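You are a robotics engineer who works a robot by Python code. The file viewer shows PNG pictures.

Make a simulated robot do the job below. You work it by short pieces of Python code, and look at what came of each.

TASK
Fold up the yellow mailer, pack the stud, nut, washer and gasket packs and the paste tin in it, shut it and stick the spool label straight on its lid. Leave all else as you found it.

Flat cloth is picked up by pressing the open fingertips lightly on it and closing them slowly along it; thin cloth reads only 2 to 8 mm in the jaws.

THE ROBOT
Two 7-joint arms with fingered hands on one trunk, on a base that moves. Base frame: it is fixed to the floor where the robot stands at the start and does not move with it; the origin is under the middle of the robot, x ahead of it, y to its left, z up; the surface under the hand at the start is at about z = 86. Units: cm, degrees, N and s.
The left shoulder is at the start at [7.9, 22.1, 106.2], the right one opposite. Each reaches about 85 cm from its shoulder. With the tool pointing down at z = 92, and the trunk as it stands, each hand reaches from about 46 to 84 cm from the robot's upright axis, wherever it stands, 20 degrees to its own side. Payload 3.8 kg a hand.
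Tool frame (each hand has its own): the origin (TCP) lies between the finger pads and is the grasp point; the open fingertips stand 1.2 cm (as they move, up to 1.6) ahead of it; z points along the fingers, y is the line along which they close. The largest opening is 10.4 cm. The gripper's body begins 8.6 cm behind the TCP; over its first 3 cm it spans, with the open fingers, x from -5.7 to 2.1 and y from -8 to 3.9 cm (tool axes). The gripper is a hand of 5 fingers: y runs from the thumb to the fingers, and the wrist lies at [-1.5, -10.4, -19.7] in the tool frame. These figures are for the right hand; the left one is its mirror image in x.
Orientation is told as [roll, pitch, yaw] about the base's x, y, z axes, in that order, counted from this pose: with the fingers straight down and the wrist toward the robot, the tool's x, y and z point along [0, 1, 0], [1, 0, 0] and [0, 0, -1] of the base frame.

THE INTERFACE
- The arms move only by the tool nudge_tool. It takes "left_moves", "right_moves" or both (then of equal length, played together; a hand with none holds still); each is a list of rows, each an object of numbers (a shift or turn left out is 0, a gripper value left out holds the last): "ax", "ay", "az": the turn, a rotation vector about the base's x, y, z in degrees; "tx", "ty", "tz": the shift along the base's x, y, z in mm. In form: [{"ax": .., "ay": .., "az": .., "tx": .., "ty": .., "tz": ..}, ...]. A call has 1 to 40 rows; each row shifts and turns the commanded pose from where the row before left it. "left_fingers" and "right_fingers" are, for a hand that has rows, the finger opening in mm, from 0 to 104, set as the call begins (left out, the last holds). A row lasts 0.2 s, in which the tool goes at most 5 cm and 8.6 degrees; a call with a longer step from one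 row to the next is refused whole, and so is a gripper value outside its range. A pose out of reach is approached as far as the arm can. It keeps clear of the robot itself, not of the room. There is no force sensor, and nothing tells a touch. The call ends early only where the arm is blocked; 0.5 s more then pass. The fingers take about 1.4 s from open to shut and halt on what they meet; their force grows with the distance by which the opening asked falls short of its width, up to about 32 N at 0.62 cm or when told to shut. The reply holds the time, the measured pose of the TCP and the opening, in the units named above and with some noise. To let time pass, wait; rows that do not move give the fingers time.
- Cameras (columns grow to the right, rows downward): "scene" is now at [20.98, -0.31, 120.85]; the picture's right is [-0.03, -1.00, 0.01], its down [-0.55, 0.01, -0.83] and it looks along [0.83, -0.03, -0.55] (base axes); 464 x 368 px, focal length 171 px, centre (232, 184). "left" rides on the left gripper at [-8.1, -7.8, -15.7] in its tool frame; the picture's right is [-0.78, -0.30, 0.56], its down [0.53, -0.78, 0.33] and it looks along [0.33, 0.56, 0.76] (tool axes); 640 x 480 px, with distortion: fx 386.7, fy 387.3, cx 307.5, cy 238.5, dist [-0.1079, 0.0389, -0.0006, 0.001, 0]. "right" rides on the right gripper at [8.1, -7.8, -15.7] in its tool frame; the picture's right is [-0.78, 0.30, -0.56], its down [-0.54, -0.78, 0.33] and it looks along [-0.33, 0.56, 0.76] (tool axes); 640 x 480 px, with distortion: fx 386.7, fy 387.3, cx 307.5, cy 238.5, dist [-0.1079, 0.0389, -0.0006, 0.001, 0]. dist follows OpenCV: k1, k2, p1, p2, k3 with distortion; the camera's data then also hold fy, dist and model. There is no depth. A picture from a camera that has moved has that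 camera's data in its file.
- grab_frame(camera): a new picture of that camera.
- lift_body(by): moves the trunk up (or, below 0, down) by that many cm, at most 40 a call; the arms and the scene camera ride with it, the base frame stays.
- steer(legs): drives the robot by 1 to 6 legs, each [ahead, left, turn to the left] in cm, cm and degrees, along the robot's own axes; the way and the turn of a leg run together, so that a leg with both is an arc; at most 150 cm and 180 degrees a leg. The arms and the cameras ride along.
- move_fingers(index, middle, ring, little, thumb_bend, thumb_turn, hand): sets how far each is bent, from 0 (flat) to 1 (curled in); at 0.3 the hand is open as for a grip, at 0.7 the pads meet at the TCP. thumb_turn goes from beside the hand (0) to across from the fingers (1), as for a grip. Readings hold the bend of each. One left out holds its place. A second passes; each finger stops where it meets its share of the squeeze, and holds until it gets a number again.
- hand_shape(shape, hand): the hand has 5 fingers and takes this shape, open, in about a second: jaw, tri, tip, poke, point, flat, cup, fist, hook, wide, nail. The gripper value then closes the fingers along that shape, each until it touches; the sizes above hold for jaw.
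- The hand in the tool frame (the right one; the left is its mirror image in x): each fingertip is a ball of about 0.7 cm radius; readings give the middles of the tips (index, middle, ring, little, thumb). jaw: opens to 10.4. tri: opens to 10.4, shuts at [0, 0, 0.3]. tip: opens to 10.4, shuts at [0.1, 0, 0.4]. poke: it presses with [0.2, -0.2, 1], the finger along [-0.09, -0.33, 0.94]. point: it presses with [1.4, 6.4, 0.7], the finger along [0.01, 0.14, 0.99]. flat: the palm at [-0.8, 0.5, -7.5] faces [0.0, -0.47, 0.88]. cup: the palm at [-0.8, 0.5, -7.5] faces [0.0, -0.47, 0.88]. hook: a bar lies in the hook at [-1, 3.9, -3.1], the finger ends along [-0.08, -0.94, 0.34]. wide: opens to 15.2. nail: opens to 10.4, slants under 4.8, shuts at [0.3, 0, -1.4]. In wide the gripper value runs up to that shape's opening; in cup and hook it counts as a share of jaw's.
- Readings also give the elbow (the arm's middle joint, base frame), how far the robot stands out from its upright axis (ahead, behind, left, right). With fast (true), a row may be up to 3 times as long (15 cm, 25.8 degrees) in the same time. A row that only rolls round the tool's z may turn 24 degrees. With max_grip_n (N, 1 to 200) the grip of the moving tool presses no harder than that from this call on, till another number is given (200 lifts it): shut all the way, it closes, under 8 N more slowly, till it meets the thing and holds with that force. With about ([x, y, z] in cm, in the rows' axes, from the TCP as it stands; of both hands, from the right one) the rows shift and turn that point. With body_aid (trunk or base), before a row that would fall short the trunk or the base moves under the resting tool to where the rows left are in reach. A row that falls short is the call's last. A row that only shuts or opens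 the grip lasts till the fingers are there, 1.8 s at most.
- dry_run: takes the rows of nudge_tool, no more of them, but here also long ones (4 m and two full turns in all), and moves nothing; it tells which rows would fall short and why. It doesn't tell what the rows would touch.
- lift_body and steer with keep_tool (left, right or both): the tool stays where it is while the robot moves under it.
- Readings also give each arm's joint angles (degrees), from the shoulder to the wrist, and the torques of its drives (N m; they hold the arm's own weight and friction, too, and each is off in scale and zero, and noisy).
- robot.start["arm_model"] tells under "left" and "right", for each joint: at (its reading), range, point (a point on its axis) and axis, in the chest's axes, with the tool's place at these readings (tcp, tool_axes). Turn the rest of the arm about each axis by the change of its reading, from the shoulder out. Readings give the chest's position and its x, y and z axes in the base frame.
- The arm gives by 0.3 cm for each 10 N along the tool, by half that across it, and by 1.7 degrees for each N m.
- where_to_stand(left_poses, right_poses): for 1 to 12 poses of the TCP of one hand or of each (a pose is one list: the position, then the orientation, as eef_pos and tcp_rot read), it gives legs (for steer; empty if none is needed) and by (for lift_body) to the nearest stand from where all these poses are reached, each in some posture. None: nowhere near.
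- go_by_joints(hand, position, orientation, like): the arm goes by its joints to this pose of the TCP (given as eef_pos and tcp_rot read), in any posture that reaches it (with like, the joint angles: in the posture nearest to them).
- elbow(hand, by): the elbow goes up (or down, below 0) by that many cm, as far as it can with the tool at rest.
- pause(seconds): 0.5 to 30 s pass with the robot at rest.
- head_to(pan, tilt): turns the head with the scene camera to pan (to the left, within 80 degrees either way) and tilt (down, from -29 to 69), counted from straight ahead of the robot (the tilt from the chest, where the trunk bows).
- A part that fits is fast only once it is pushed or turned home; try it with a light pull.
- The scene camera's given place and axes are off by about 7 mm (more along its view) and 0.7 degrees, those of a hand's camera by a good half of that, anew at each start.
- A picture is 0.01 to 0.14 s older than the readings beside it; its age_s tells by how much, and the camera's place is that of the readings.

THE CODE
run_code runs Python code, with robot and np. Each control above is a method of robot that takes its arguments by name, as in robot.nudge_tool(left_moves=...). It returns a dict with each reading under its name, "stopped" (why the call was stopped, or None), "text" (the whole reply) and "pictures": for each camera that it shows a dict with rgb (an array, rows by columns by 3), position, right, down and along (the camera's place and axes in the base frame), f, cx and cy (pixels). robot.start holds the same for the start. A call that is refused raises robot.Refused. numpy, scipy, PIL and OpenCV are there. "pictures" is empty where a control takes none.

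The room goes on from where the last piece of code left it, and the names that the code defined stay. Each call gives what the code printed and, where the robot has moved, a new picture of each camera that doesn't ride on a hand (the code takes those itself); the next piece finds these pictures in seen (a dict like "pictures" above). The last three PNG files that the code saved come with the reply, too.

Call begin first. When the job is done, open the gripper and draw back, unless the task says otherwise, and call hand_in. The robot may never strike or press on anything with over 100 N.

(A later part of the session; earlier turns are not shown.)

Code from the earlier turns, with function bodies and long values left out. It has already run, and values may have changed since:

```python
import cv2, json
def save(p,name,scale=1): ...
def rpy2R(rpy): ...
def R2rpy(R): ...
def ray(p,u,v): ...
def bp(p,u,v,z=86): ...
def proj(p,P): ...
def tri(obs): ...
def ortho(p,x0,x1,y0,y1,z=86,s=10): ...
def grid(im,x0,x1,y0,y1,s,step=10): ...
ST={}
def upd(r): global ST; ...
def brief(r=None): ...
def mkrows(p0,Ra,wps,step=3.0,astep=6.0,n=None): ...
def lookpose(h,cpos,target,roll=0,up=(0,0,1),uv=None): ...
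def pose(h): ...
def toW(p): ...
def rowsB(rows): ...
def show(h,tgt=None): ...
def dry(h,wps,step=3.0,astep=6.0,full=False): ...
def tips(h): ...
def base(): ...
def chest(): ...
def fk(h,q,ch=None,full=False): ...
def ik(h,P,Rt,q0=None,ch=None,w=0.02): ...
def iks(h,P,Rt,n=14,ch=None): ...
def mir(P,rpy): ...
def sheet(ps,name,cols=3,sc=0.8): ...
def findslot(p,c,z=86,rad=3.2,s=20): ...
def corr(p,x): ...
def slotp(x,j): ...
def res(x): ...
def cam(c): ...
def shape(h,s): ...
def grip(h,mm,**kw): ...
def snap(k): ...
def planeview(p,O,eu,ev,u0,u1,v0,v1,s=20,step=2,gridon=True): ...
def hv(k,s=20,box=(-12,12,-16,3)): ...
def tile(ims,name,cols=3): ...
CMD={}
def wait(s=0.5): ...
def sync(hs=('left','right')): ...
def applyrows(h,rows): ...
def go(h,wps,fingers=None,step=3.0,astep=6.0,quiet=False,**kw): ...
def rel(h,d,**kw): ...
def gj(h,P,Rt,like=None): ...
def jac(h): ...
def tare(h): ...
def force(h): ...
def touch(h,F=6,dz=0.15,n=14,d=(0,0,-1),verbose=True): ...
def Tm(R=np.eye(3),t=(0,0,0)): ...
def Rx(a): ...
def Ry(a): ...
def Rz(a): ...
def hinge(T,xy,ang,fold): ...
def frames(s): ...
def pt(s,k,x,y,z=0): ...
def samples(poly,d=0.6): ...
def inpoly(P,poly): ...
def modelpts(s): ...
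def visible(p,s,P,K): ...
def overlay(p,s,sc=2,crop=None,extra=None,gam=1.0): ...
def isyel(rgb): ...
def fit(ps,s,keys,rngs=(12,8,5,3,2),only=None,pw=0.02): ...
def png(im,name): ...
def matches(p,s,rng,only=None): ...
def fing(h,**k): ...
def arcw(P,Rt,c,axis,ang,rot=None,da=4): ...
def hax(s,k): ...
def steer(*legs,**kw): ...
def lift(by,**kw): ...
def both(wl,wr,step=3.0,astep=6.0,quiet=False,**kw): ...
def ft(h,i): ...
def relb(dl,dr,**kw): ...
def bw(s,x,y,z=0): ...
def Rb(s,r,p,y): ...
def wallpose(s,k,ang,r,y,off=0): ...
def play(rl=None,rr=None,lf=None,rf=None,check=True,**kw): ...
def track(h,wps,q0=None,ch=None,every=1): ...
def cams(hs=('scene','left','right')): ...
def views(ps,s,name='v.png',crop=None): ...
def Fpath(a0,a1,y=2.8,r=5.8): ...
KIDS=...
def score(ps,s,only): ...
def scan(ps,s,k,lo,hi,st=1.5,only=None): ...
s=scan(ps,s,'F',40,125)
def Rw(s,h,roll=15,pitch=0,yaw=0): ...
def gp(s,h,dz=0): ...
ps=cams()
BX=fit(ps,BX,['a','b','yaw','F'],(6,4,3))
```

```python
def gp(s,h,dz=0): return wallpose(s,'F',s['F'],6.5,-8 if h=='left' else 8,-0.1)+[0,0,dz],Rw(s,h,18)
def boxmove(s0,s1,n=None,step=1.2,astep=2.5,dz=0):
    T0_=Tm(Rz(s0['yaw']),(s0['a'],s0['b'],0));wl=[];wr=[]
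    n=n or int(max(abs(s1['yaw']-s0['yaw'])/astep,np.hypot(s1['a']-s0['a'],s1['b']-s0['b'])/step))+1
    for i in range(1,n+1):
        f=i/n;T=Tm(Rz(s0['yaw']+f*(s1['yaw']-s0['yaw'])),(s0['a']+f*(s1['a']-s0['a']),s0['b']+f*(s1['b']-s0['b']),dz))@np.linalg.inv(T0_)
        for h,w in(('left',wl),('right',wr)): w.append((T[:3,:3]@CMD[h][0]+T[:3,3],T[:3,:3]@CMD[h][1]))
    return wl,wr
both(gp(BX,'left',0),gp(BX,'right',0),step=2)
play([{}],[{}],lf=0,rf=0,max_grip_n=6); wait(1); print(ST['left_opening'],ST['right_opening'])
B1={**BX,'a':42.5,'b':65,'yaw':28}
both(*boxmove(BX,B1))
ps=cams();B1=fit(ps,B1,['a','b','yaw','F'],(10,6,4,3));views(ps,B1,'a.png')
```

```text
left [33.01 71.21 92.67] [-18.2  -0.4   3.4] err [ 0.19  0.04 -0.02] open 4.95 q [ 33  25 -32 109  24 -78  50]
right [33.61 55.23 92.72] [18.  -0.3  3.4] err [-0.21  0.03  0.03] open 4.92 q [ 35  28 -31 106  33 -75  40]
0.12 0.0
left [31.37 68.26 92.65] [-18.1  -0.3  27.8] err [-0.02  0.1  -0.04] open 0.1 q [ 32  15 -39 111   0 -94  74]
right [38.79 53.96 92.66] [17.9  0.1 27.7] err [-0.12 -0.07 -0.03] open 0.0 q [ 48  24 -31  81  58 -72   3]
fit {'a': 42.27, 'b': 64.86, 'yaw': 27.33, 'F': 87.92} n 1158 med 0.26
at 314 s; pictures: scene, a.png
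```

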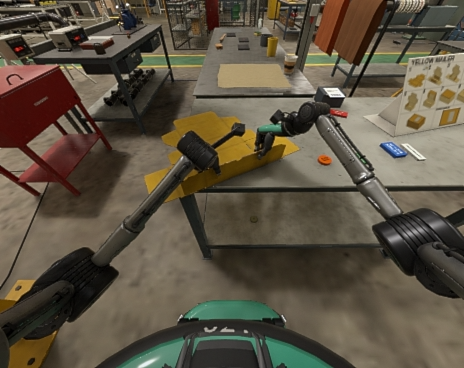

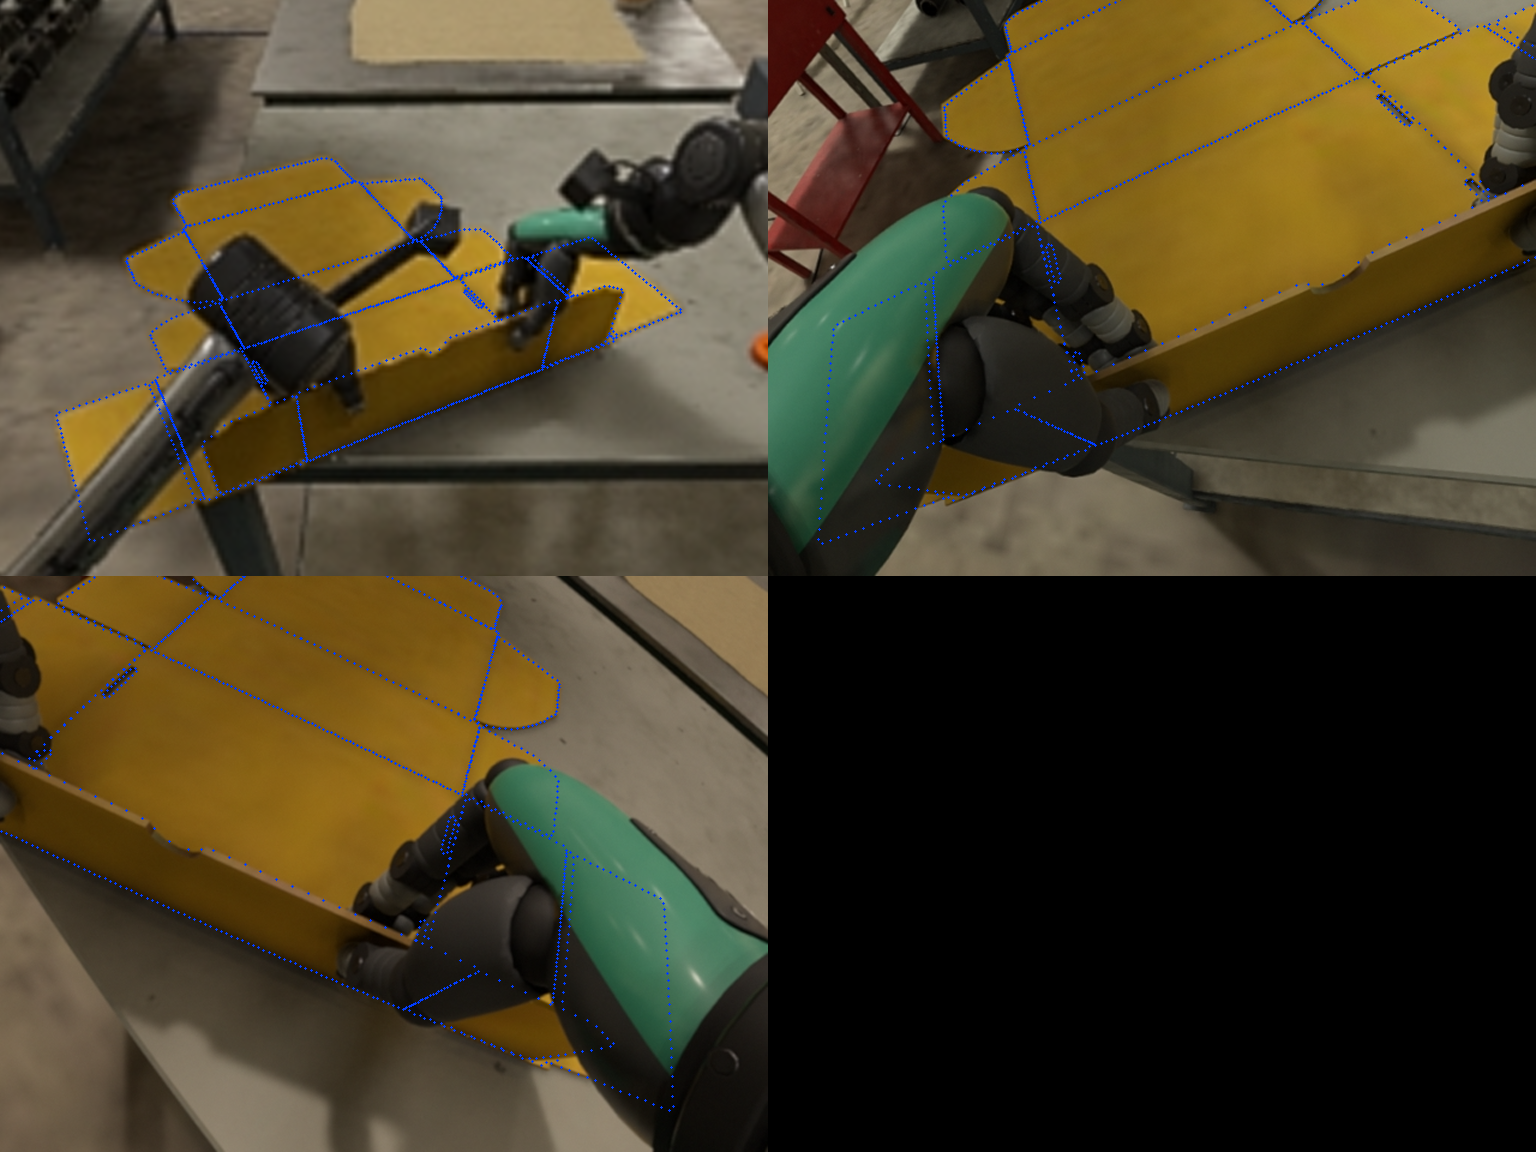

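```python
play([{}],[{}],lf=50,rf=50,max_grip_n=200); wait(0.5)
relb((0,0,12),(0,0,12))
both(((38,84,108),rpy2R([0,0,0])),((38,46,108),rpy2R([0,0,0])))
steer([15,12,0]); lift(-6)
upd(robot.head_to(pan=0,tilt=35))
ps=cams();BX=fit(ps,{**B1,'F':90},['a','b','yaw','F'],(10,6,4,3));views(ps,BX,'a.png')
def lidstate(th):
    e=min(1,th/35.)
    return {**BX,'B':th,'lid':22*e,'T':5*e}
def lidpose(th,thh=None):
    s=lidstate(th);P=pt(s,'T',4.6,8.7)
    tot=s['B']+s['lid']+s['T'];thh=35+tot*90/152 if thh is None else thh
    Rf=Rz(BX['yaw']);y=Rf@np.array([np.sin(np.radians(thh)),0,-np.cos(np.radians(thh))]);z=Rf@np.array([0,-1,0.])
    return P,np.stack([np.cross(y,z),y,z],1)
P0,R0_=lidpose(0);print(P0,R2rpy(R0_))
for q in iks('left',P0,R0_): print(q.round(),fk('left',q,full=True)[2][3].round())
track('left',[(P0-8*R0_[:,2],R0_)]+[lidpose(t) for t in range(0,126,12)])
```

```text
left [ 31.66  68.3  104.8 ] [-18.1  -0.2  27.8] err [0.26 0.14 0.11] open 4.93 q [  48   12  -36  113    9 -110   72]
right [ 38.56  54.02 104.5 ] [17.9  0.  27.7] err [-0.35 -0.01 -0.19] open 4.79 q [ 59  24 -29  84  60 -84  10]
left [ 38.04  84.05 108.28] [-0.3  0.  -0.4] err [0.04 0.05 0.28] open 4.93 q [  58   29  -26   99   34 -100   28]
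right [ 37.84  45.82 107.88] [-0.2 -0.2 -0.4] err [-0.16 -0.18 -0.12] open 4.79 q [ 63  33 -36  99  39 -97  35]
base (array([-4.6, 75.9]), -0.8000000000000007)
chest [ -3.9  75.8 115. ] [-22.3, 23.4]
fit {'a': 42.1, 'b': 64.89, 'yaw': 27.13, 'F': 87.0} n 902 med 0.28
[71.55064376 89.75605132 86.19030165] [-90.          55.          27.12703587]
[ 65.  26. -56.  44. -75.  33. -99.] [ 24. 108. 101.]
[ 63.  25. -50.  44. 100. -34.  82.] [ 24. 108. 100.]
[ 55.   4.   7.  44.  50. -54.  74.] [ 24. 100.  97.]
[ 60.  -8.  40.  44.  23. -61.  62.] [25. 95. 98.]
[ 59.  21. -35.  44. -94.  39. -98.] [ 24. 106.  99.]
[67.9 96.9 86.2] [-90.  55.  27.] [ 46  19  -5  56  67 -55  78] e 0.00 elb [ 20. 107.  94.]
[71.6 89.8 86.2] [-90.  55.  27.] [ 57  17 -25  44  77 -43  81] e 0.00 elb [ 23. 105.  98.]
[70.3 89.1 95. ] [-90.  42.  27.] [ 52  24 -26  67  65 -41  94] e 0.00 elb [ 21. 108.  97.]
[ 66.6  87.2 102.9] [-90.  30.  27.] [ 46  23 -18  87  49 -45  99] e 0.00 elb [ 19. 108.  95.]
[ 61.2  84.4 108.9] [-90.  18.  27.] [ 40  20 -15 104  36 -49 101] e 0.00 elb [ 17. 107.  92.]
[ 56.6  82.1 112.1] [-90.  11.  27.] [ 36  19 -15 116  28 -51 103] e 0.00 elb [ 16. 106.  91.]
[ 51.6  79.5 114.1] [-90.   3.  27.] [ 32  17 -17 126  19 -53 104] e 0.00 elb [ 14. 106.  90.]
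[ 46.3  76.8 114.9] [-90.  -4.  27.] [ 26  16 -22 136   8 -53 104] e 0.00 elb [ 12. 105.  88.]
[ 41.   74.1 114.4] [-90. -11.  27.] [ 19  15 -29 143  -5 -50 103] e 0.10 elb [  8. 104.  87.]
[ 35.8  71.5 112.7] [-90. -18.  27.] [ 27  29 -49 143 -32 -49 129] e 2.13 elb [ 11. 110.  90.]
[ 31.1  69.1 109.9] [-90. -25.  27.] [ 41  37 -75 143 -55 -61 147] e 2.11 elb [ 15. 113.  94.]
[ 27.1  67.  106. ] [-90. -32.  27.] [  5  29 -62 143 -77 -38 136] e 0.27 elb [  0. 110.  88.]
at 326 s; pictures: scene, a.png
```

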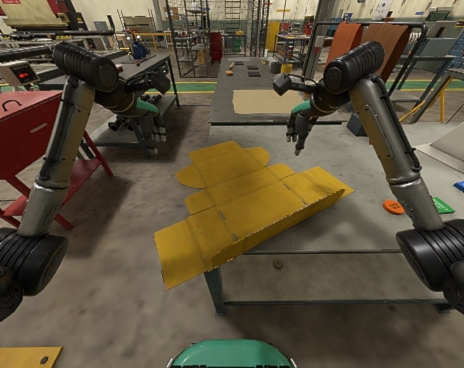

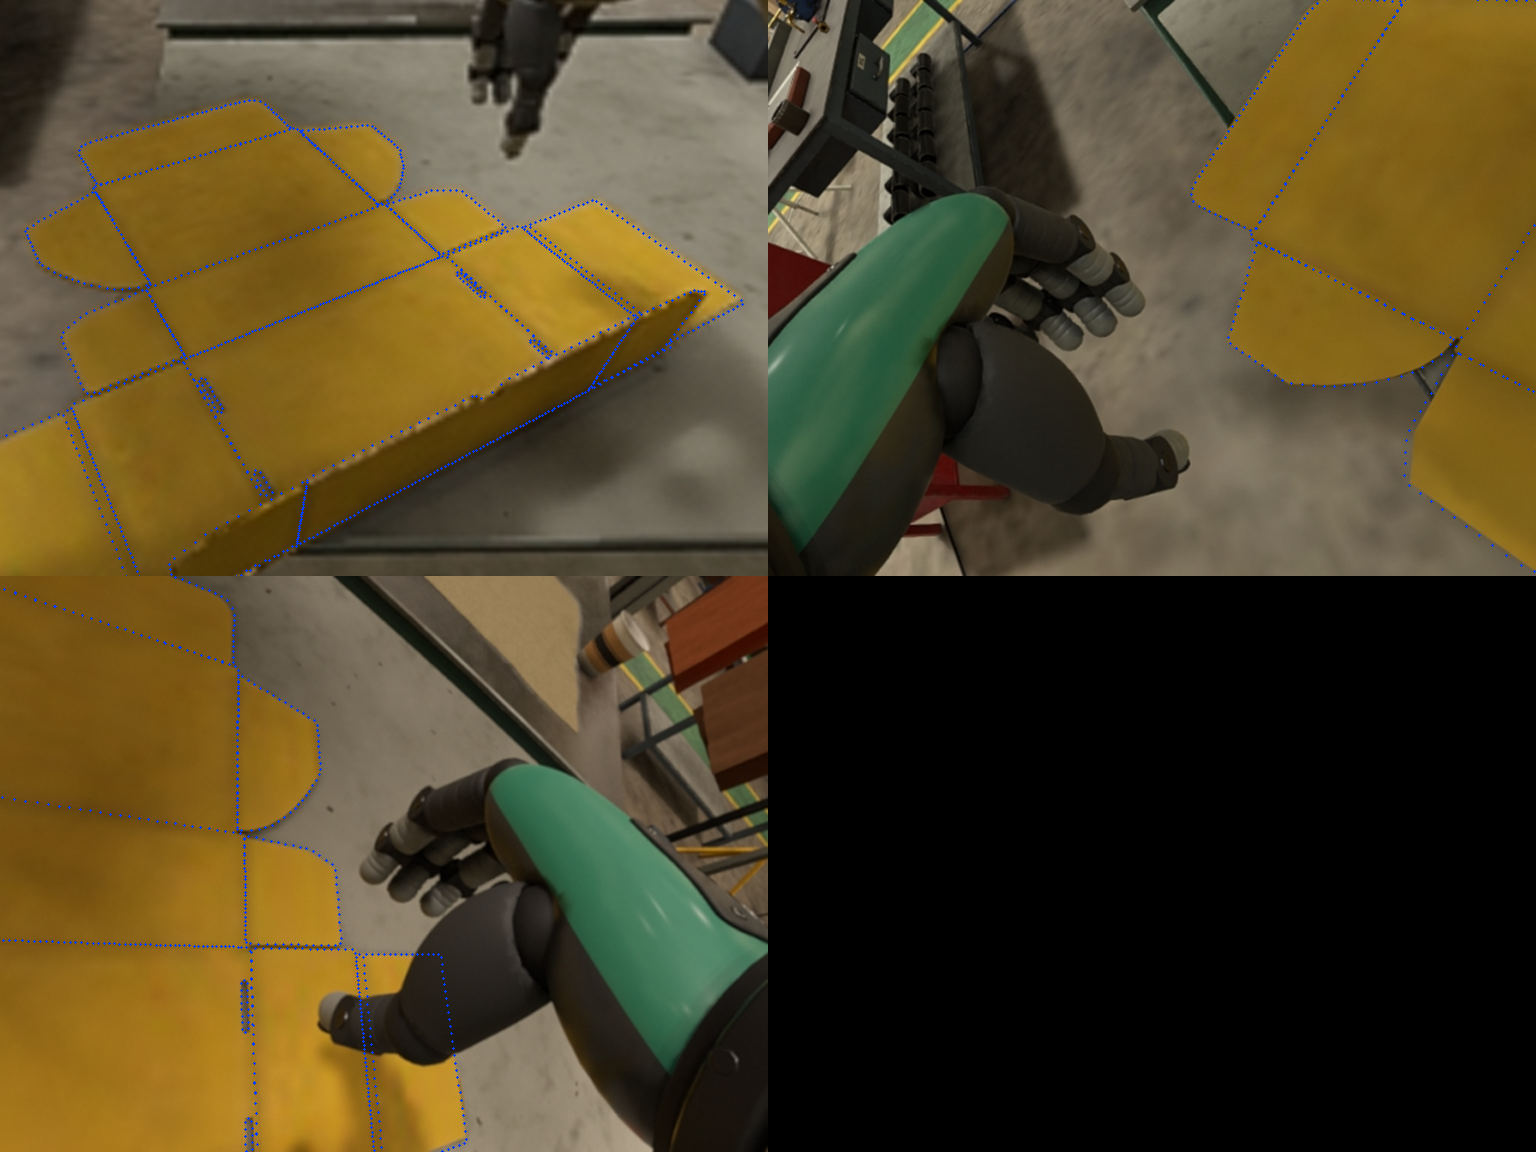

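```python
def lidpose(th,thh=None):
    s=lidstate(th);P=pt(s,'T',4.6,8.7)
    tot=s['B']+s['lid']+s['T'];thh=35+tot*105/152 if thh is None else thh
    Rf=Rz(BX['yaw']);y=Rf@np.array([np.sin(np.radians(thh)),0,-np.cos(np.radians(thh))]);z=Rf@np.array([0,-1,0.])
    return P,np.stack([np.cross(y,z),y,z],1)
Pr=bw(BX,2.0,-1.0);Pr[2]=88.0
wr=[(Pr+[0,-3,14],Rb(BX,0,0,70)),(Pr,None)]
print(dry('right',wr))
wl=[(P0-9*R0_[:,2]+[0,0,12],R0_),(P0-8*R0_[:,2],R0_)]
print(dry('left',wl))
go('right',wr,fingers=100);touch('right',9,0.25)
go('left',wl,fingers=50)
png(overlay(cam('left'),BX,1.5),'l.png')
```

```text
every row is in reach
every row is in reach
right [44.17 64.88 88.05] [-0.1 -0.1 97.1] err [-0.16 -0.04  0.05] open 9.55 q [ 56  35 -42  91  87 -88 -57]
[44.33 64.91 87.75] [44.25 64.96 87.85] [87.52 87.5  87.72 89.77 87.61] [-0.1 -0.5  0.1]
[44.33 64.91 87.5 ] [44.36 65.04 87.69] [87.36 87.34 87.56 89.61 87.45] [-0.   0.1 -0.5]
[44.33 64.91 87.25] [44.19 64.95 87.53] [87.21 87.19 87.42 89.46 87.28] [ 0.3  0.4 -0.1]
[44.33 64.91 87.  ] [44.21 65.16 87.29] [87.   87.   87.23 89.28 87.  ] [-0.9 -0.7  4.4]
[44.33 64.91 86.75] [44.22 65.18 87.25] [86.98 87.1  87.21 89.26 86.98] [-1.  -0.7  9.5]
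left [67.85 97.08 86.25] [-90.2  54.9  26.8] err [-0.05  0.2   0.06] open 4.93 q [ 47  12   7  55  57 -60  74]
at 340 s; pictures: scene, l.png
```

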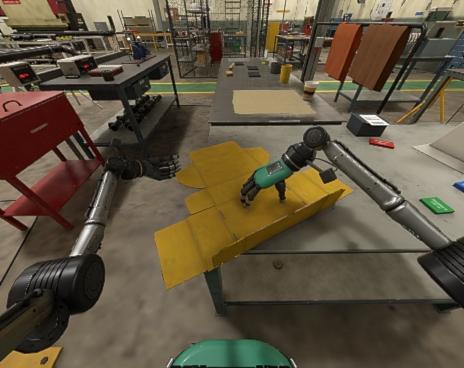

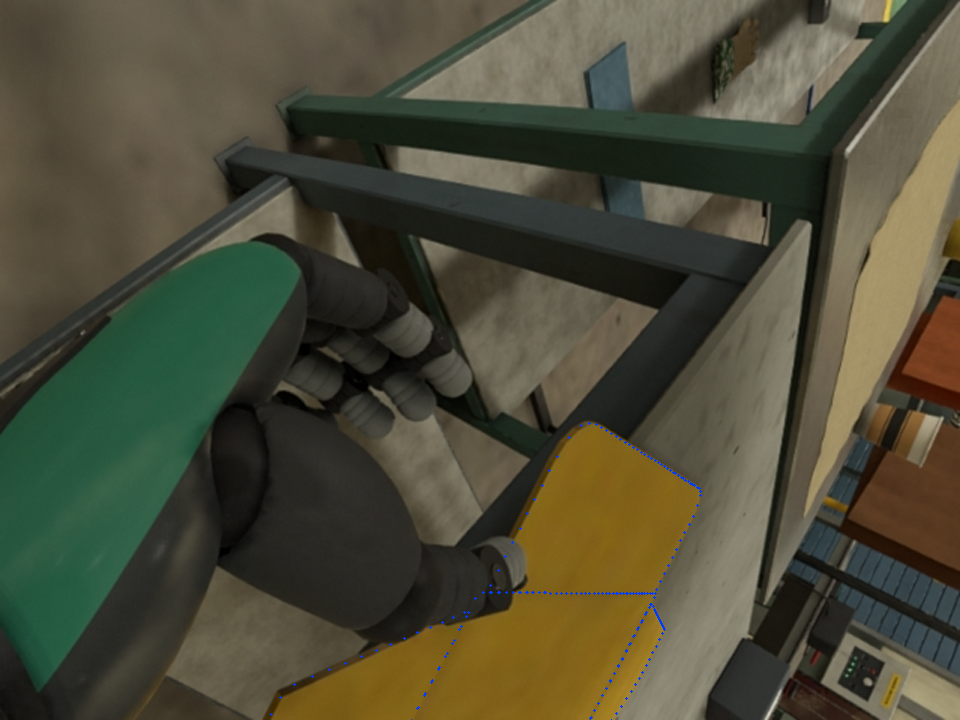

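```python
go('left',(P0,R0_),step=1.5);print(tips('left').round(1))
grip('left',24)
go('left',[lidpose(t) for t in np.arange(3,37,3)],step=2.5)
ps=cams();s=fit(ps,lidstate(34),['B','lid','T']);views(ps,s,'a.png')
go('left',[lidpose(t) for t in np.arange(40,73,4)],step=2.5)
ps=cams();s=fit(ps,lidstate(70),['B','lid','T']);views(ps,s,'b.png')
```

```text
left [71.53 89.81 86.21] [-90.   55.   26.9] err [-0.02  0.06  0.02] open 4.93 q [ 55   8  -1  43  56 -51  76]
[[73.8 90.5 84. ]
 [72.5 89.9 83. ]
 [71.2 89.7 82. ]
 [69.7 90.2 81. ]
 [70.  88.6 89. ]]
left [ 61.25  84.42 108.71] [-90.1  11.6  27.2] err [ 0.09 -0.01 -0.2 ] open 2.3 q [ 37  15 -11 104  35 -46  91]
fit {'B': 37.03, 'lid': 18.55, 'T': 2.3} n 822 med 0.49
left [ 46.48  76.87 114.8 ] [-89.9 -13.4  27.3] err [ 0.19  0.05 -0.07] open 2.33 q [ 22  12 -20 134   9 -44  90]
fit {'B': 73.04, 'lid': 18.49, 'T': 1.93} n 733 med 0.4
at 351 s; pictures: scene, a.png, b.png
```

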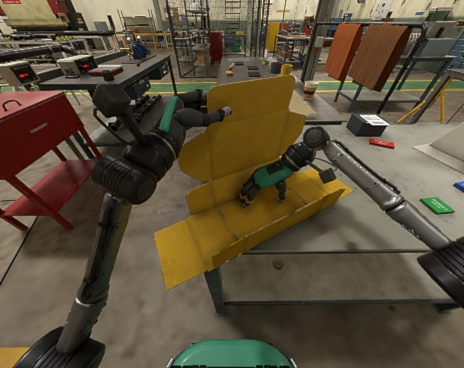

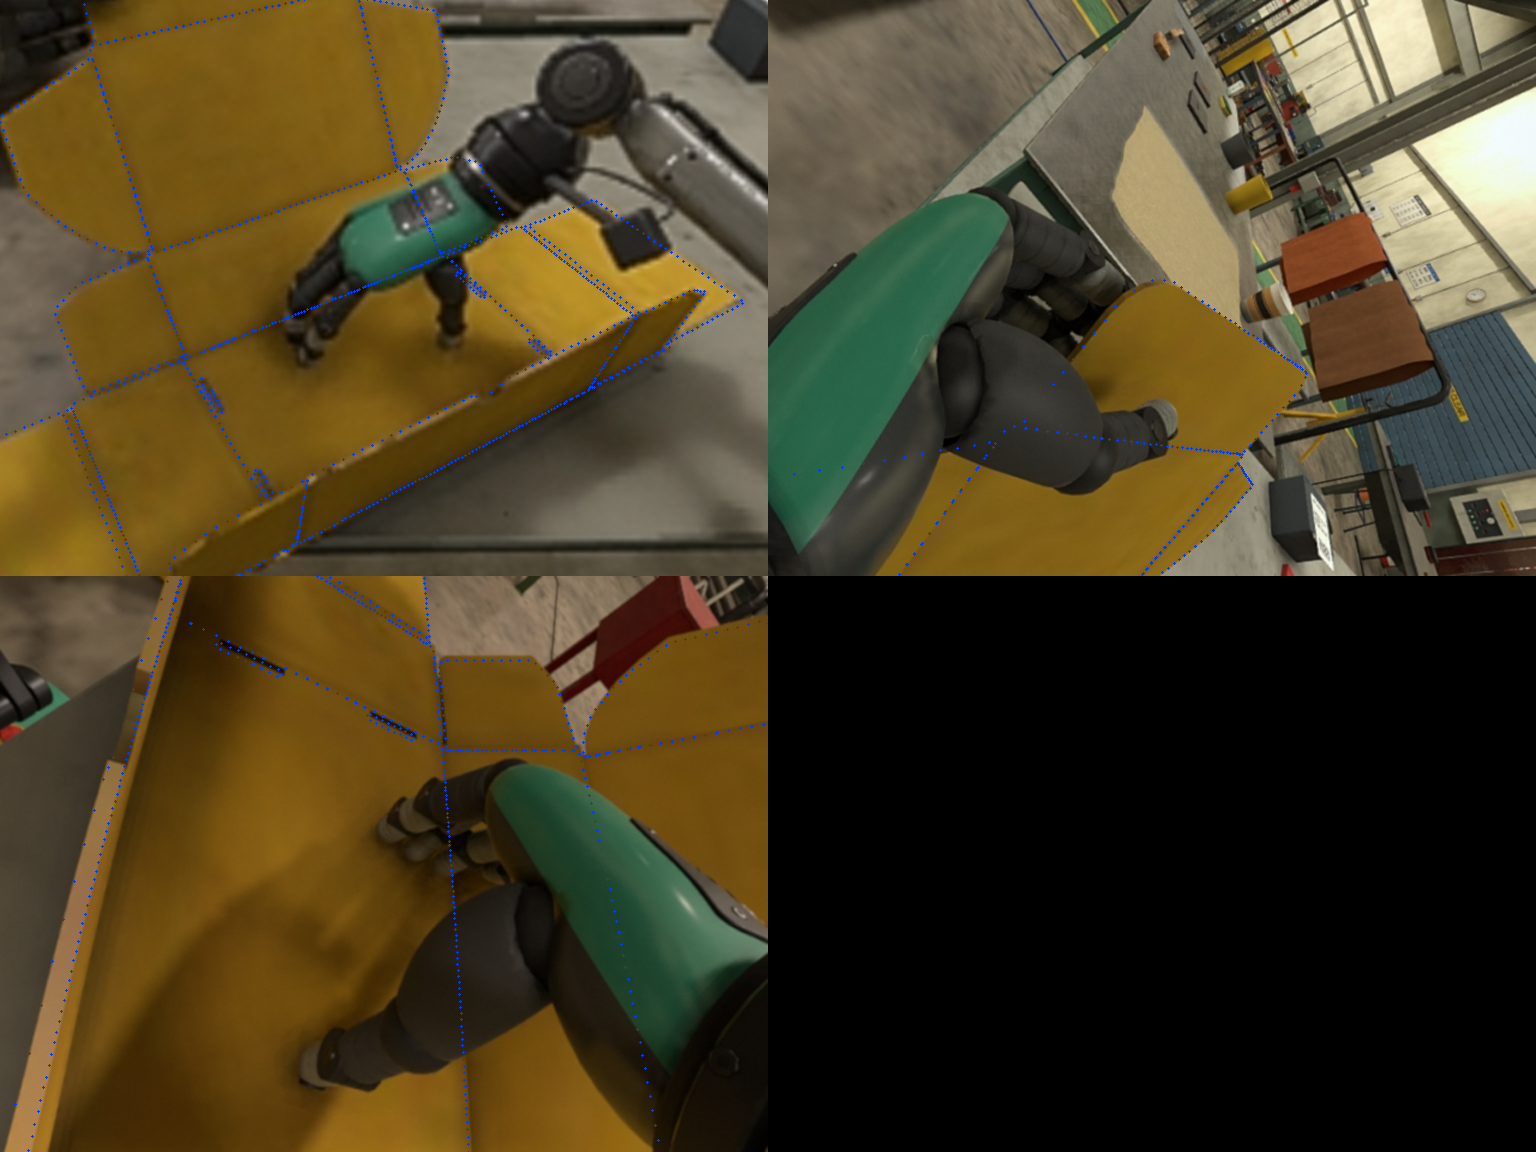

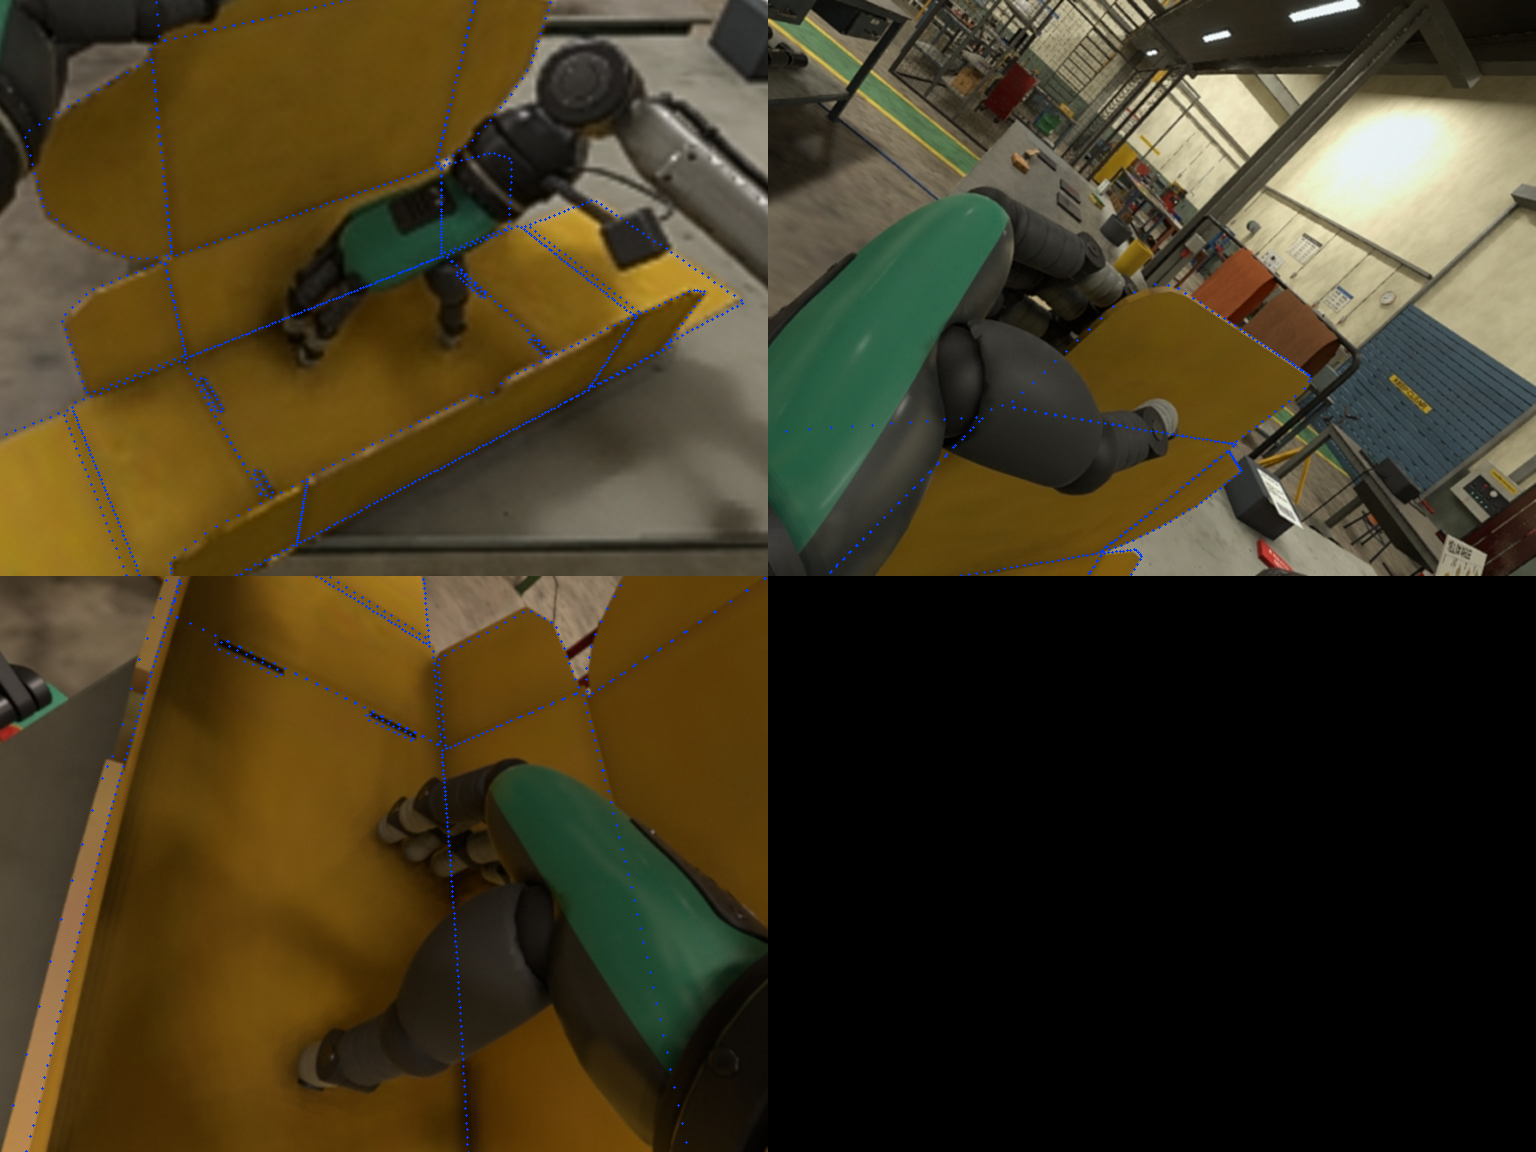

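```python
go('left',[lidpose(t) for t in np.arange(68,47,-4)],step=2.5)
rel('right',(0,0,12),quiet=True)
Pr=bw(BX,-1.5,-27.0);Pr[2]=88.0
go('right',(Pr+[0,0,11],Rb(BX,0,0,80)),fingers=40)
L0=CMD['left']
steer([-11,-9,0],keep_tool='both');show('left',L0[0]);show('right')
print(dry('left',[lidpose(t) for t in np.arange(50,131,8)],step=5,astep=8.5))
print(dry('right',(Pr,None)))
ps=cams();s=fit(ps,{**BX,'B':50,'lid':10,'T':0},['a','b','yaw','B','lid','T']);views(ps,s,'a.png')
```

```text
left [ 56.45  81.92 112.03] [-89.8   3.1  26.9] err [-0.17 -0.18 -0.03] open 2.37 q [ 33  15 -13 115  27 -47  92]
right [52.83 40.11 99.21] [ 0.000e+00 -1.000e-01  1.074e+02] err [-0.25 -0.07  0.21] open 4.08 q [  99   27  -62   13   96 -116 -114]
base (array([-4.6, 75.9]), -0.8000000000000007)
left [ 56.75  81.98 112.02] [-89.8   3.1  26.9] err [ 0.13 -0.13 -0.04] open 2.4 q [ 34  15 -12 116  27 -48  92]
right [52.95 40.28 99.27] [  0.    0.  107.3]  open 4.08 q [ 101   29  -74   16  108 -114 -113]
left hand would fall short: row 6, 7, 8 (row 6: joint 4 at its end (1 is at the shoulder); short by 0.8 cm and 1.0 degrees; another posture of the arm reaches the last pose; with body_aid the robot looks for a place from which the rows are in reach)
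every row is in reach
fit {'a': 41.66, 'b': 64.93, 'yaw': 28.63, 'B': 55.41, 'lid': 9.04, 'T': 1.4} n 1082 med 0.48
at 361 s; pictures: scene, a.png
```

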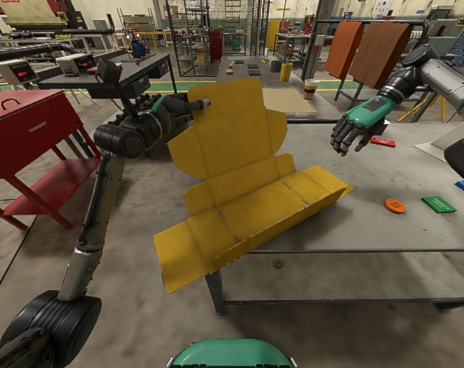

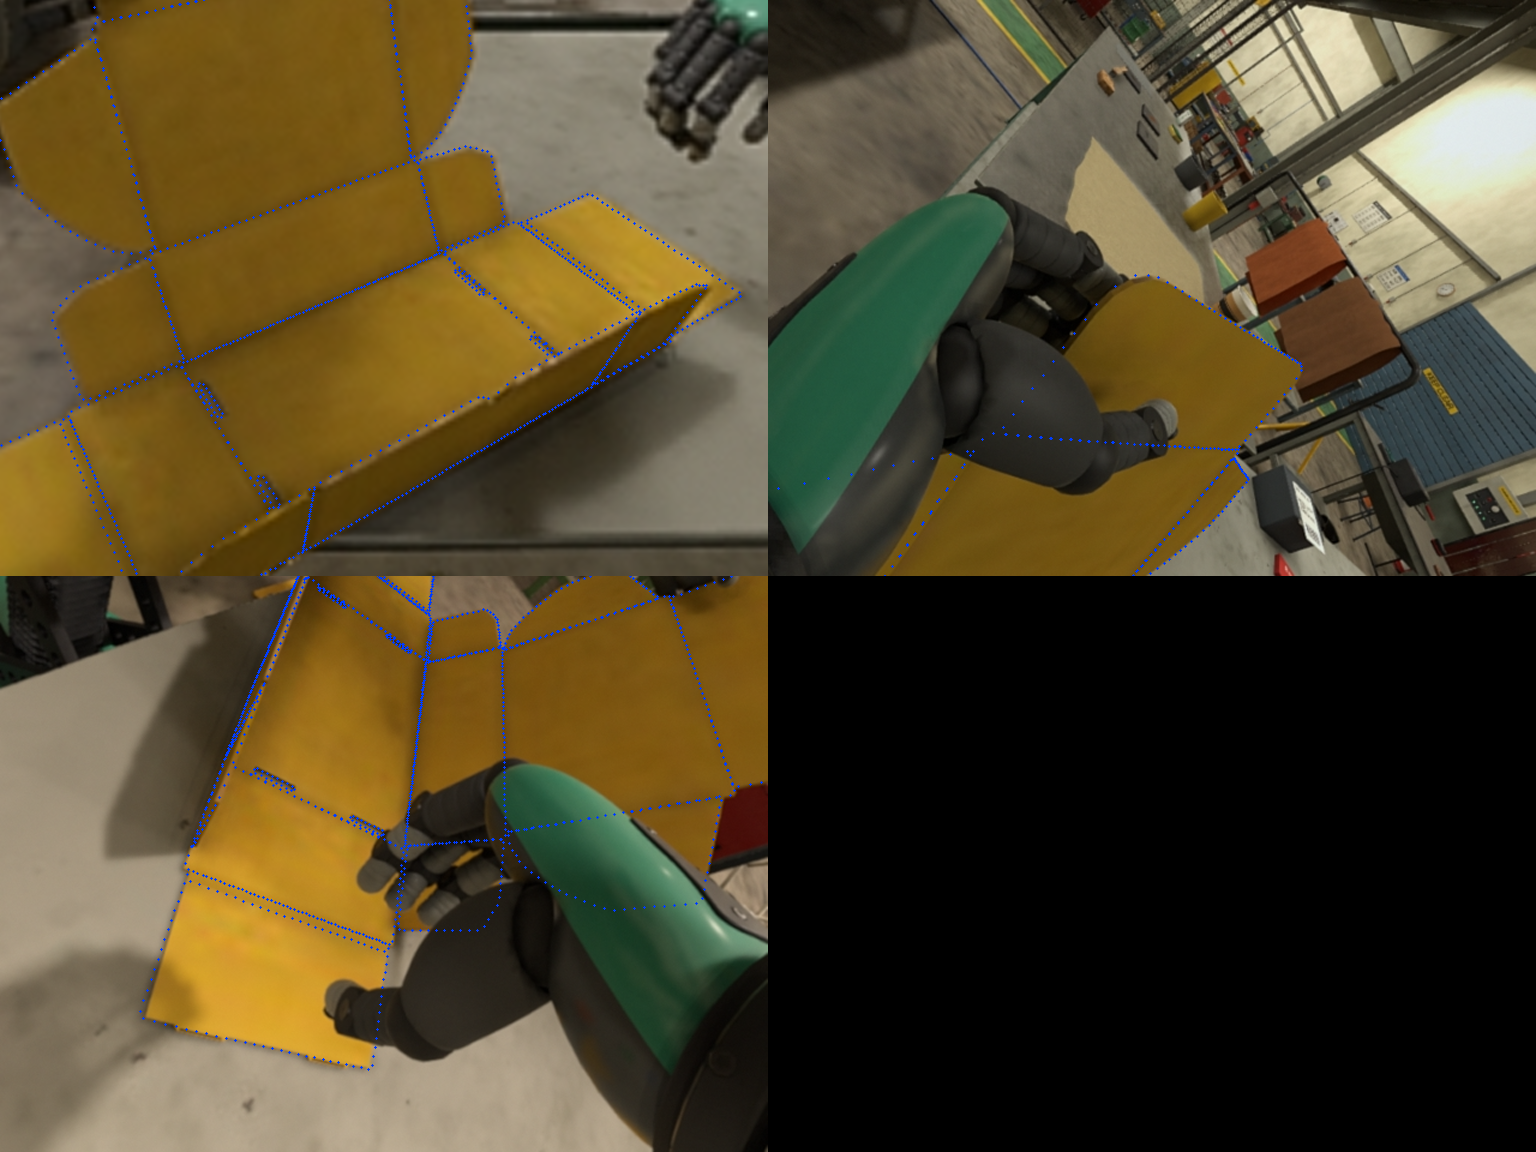

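```python
BX={**BX,'a':s['a'],'b':s['b'],'yaw':s['yaw']}
Pr=bw(BX,1.5,-27.0);Pr[2]=88.0
Rr=Rb(BX,0,-25,30)
go('right',(Pr+[-4,0,9],Rr),fingers=6)
steer([-9,-14,0],keep_tool='both');show('left',L0[0]);show('right')
print(dry('left',[lidpose(t) for t in np.arange(50,131,8)],step=5,astep=8.5))
print(dry('right',(Pr,None)))
ps=cams();s=fit(ps,s,['a','b','yaw','B','lid','T']);views(ps,s,'a.png')
```

```text
right [51.88 41.84 97.1 ] [  0.2 -24.8  58.6] err [-0.04 -0.11  0.1 ] open 0.65 q [ 69  70 -57  77 135 -62 -69]
base (array([-14.6,  61.6]), -0.5)
left [ 56.75  81.72 111.89] [-89.7   3.1  27. ] err [ 0.14 -0.39 -0.17] open 2.31 q [ 46  28  -7  89  62 -39  68]
right [52.02 41.52 97.05] [ -0.1 -25.1  58.9]  open 0.65 q [ 79  47 -63  66 122 -54 -58]
every row is in reach
every row is in reach
fit {'a': 41.04, 'b': 64.33, 'yaw': 29.67, 'B': 54.91, 'lid': 7.32, 'T': 4.98} n 894 med 0.47
at 368 s; pictures: scene, a.png
```

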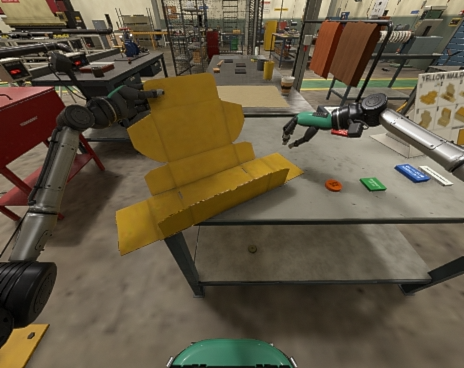

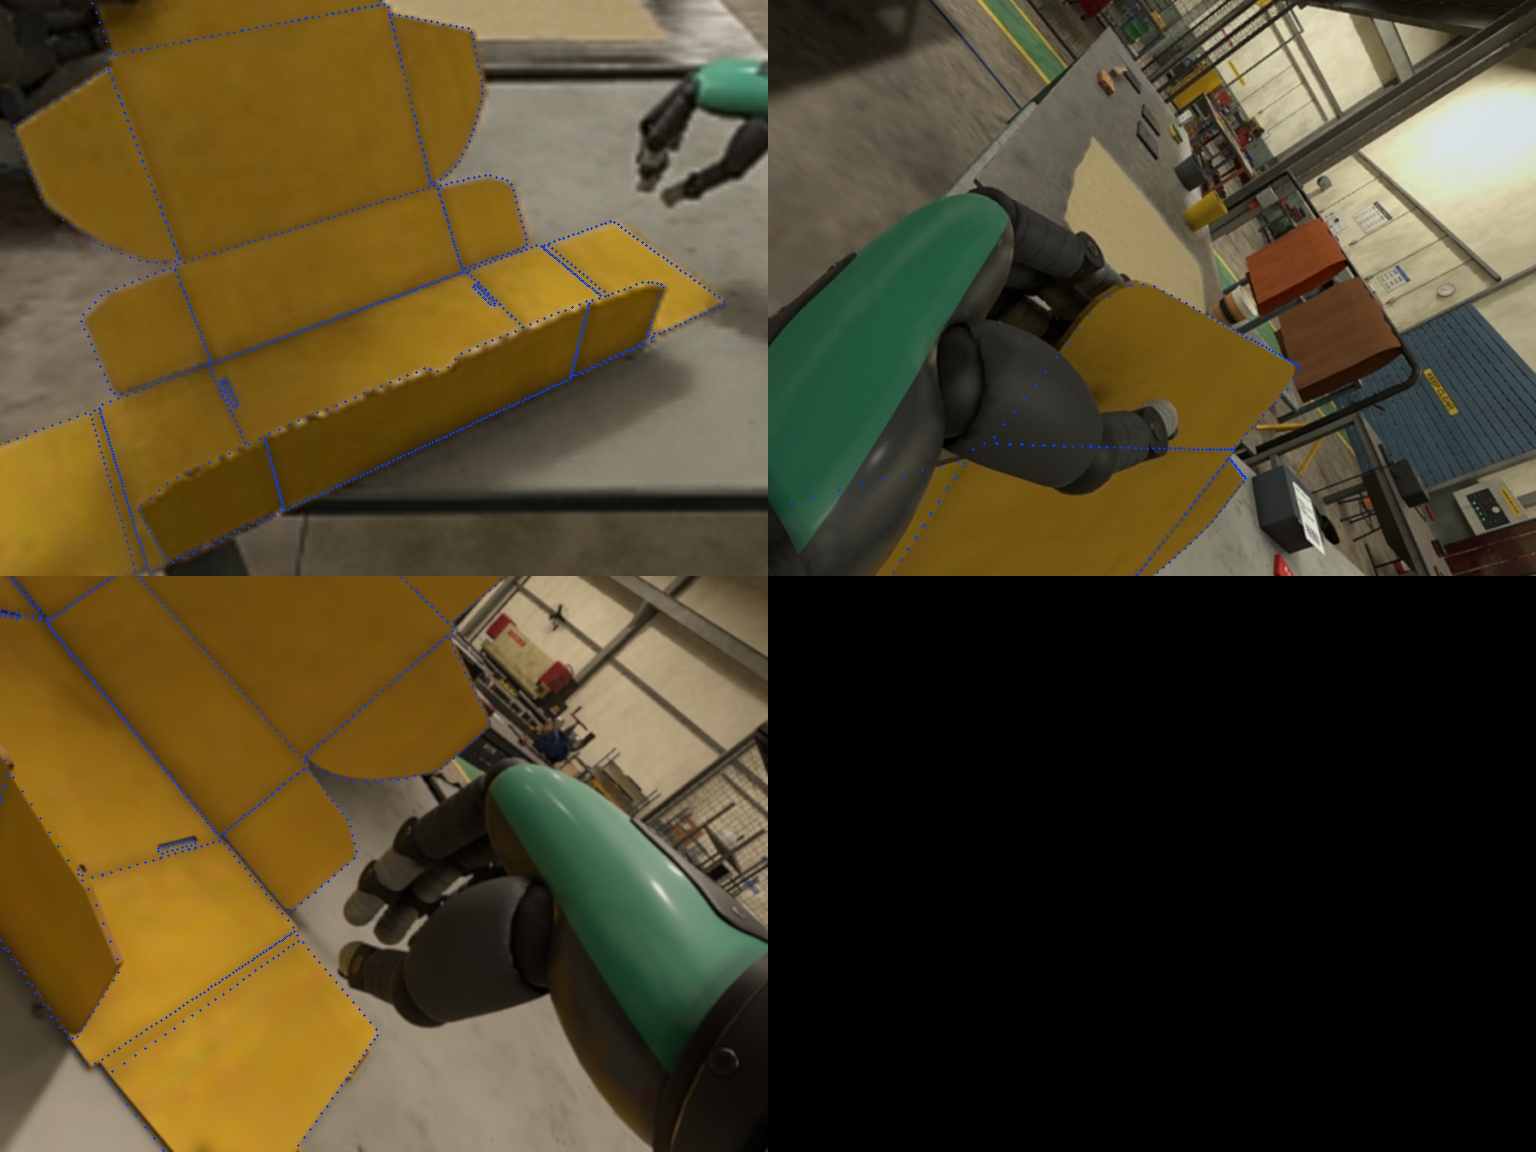

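```python
BX={**BX,'a':s['a'],'b':s['b'],'yaw':s['yaw']}
Pr=bw(BX,-0.5,-26.3);Pr[2]=88.0
for yw in(40,35,30,25):
    Rr=Rb(BX,0,-2,yw);t=dry('right',[(Pr+[0,0,5],Rr),(Pr+[0,0,-1.3],Rr)]);print(yw,t[:100])
    if t.startswith('every'): break
go('right',[(Pr+[0,0,5],Rr),(Pr,Rr)],fingers=75);touch('right',9,0.25)
ps=cams();s=fit(ps,s,['a','b','yaw','B','lid','T']);BX={**BX,'a':s['a'],'b':s['b'],'yaw':s['yaw']}
go('left',[lidpose(t) for t in np.arange(52,101,4)],step=2.5,fingers=30)
ps=cams();s=fit(ps,lidstate(100),['a','b','yaw','B','lid','T']);views(ps,s,'a.png')
```

```text
40 every row is in reach
right [53.47 41.41 88.02] [ 0.1 -1.7 69.7] err [-0.15  0.17  0.02] open 7.44 q [ 87  24 -71  32 109 -73 -70]
[53.63 41.23 87.75] [53.49 41.28 87.76] [87.43 87.59 87.9  89.36 87.32] [ 0.6 -0.1 -1.7]
[53.63 41.23 87.5 ] [53.62 41.21 87.46] [87.13 87.29 87.6  89.06 87.02] [ 0.6 -0.5 -0.8]
[53.63 41.23 87.25] [53.67 41.22 87.43] [87.09 87.25 87.56 89.02 87.  ] [ 0.3 -0.   2.4]
[53.63 41.23 87.  ] [53.55 41.32 87.42] [87.06 87.22 87.54 89.01 86.95] [ 0.7 -0.4  6.8]
[53.63 41.23 86.75] [53.55 41.28 87.5 ] [87.12 87.28 87.6  89.06 87.07] [ 0.4 -0.2 10.7]
fit {'a': 41.04, 'b': 64.36, 'yaw': 29.8, 'B': 52.38, 'lid': 13.43, 'T': -4.43} n 842 med 0.49
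left [ 32.82  69.73 112.17] [-90.5 -32.8  29.9] err [-0.09 -0.    0.27] open 2.9 q [  2  23  -7 141  26 -19  65]
fit {'a': 39.66, 'b': 63.82, 'yaw': 32.39, 'B': 99.67, 'lid': 17.66, 'T': -4.71} n 642 med 0.38
at 376 s; pictures: scene, a.png
```

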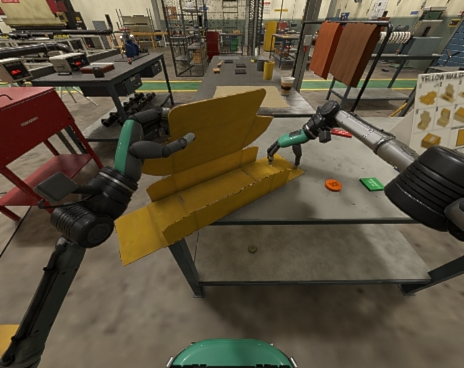

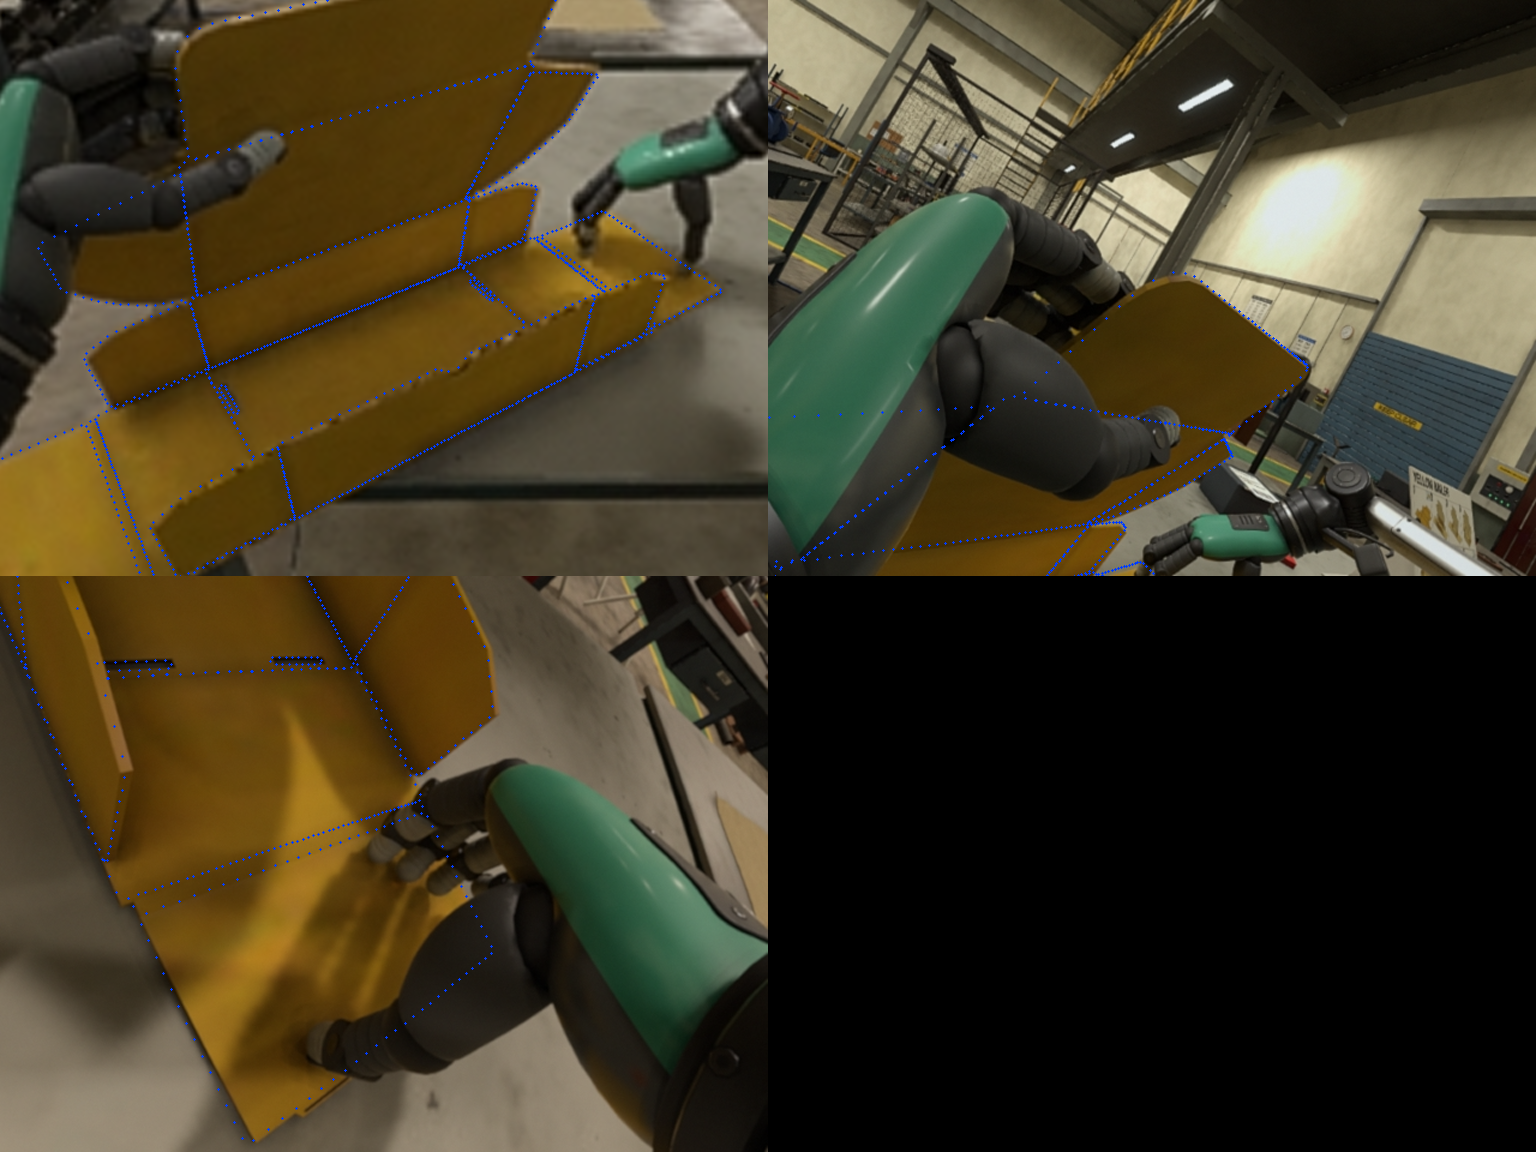

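```python
BX={**BX,'a':s['a'],'b':s['b'],'yaw':s['yaw']}
go('left',[lidpose(t) for t in np.arange(102,123,4)],step=2.5)
ps=cams();s=fit(ps,lidstate(123),['a','b','yaw','B','lid','T']);views(ps,s,'a.png')
```

```text
Traceback (most recent call last):
  File "code53", line 3, in <module>
    go('left',[lidpose(t) for t in np.arange(102,123,4)],step=2.5)
    ~~^^^^^^^^^^^^^^^^^^^^^^^^^^^^^^^^^^^^^^^^^^^^^^^^^^^^^^^^^^^^
  File "code18", line 34, in go
    ok=play(rl=rows,lf=fingers,**kw) if h=='left' else play(rr=rows,rf=fingers,**kw)
       ~~~~^^^^^^^^^^^^^^^^^^^^^^^^^
  File "code37", line 13, in play
    if not t.startswith('every'): raise RuntimeError('dry: '+t)
                                  ^^^^^^^^^^^^^^^^^^^^^^^^^^^^^
RuntimeError: dry: left hand would fall short: row 2, 4 (row 2: joint 4 at its end (1 is at the shoulder); short by 0.8 cm and 1.0 degrees; another posture of the arm reaches the last pose; with body_aid the robot looks for a place from which the rows are in reach)
at 376 s; pictures: scene
```

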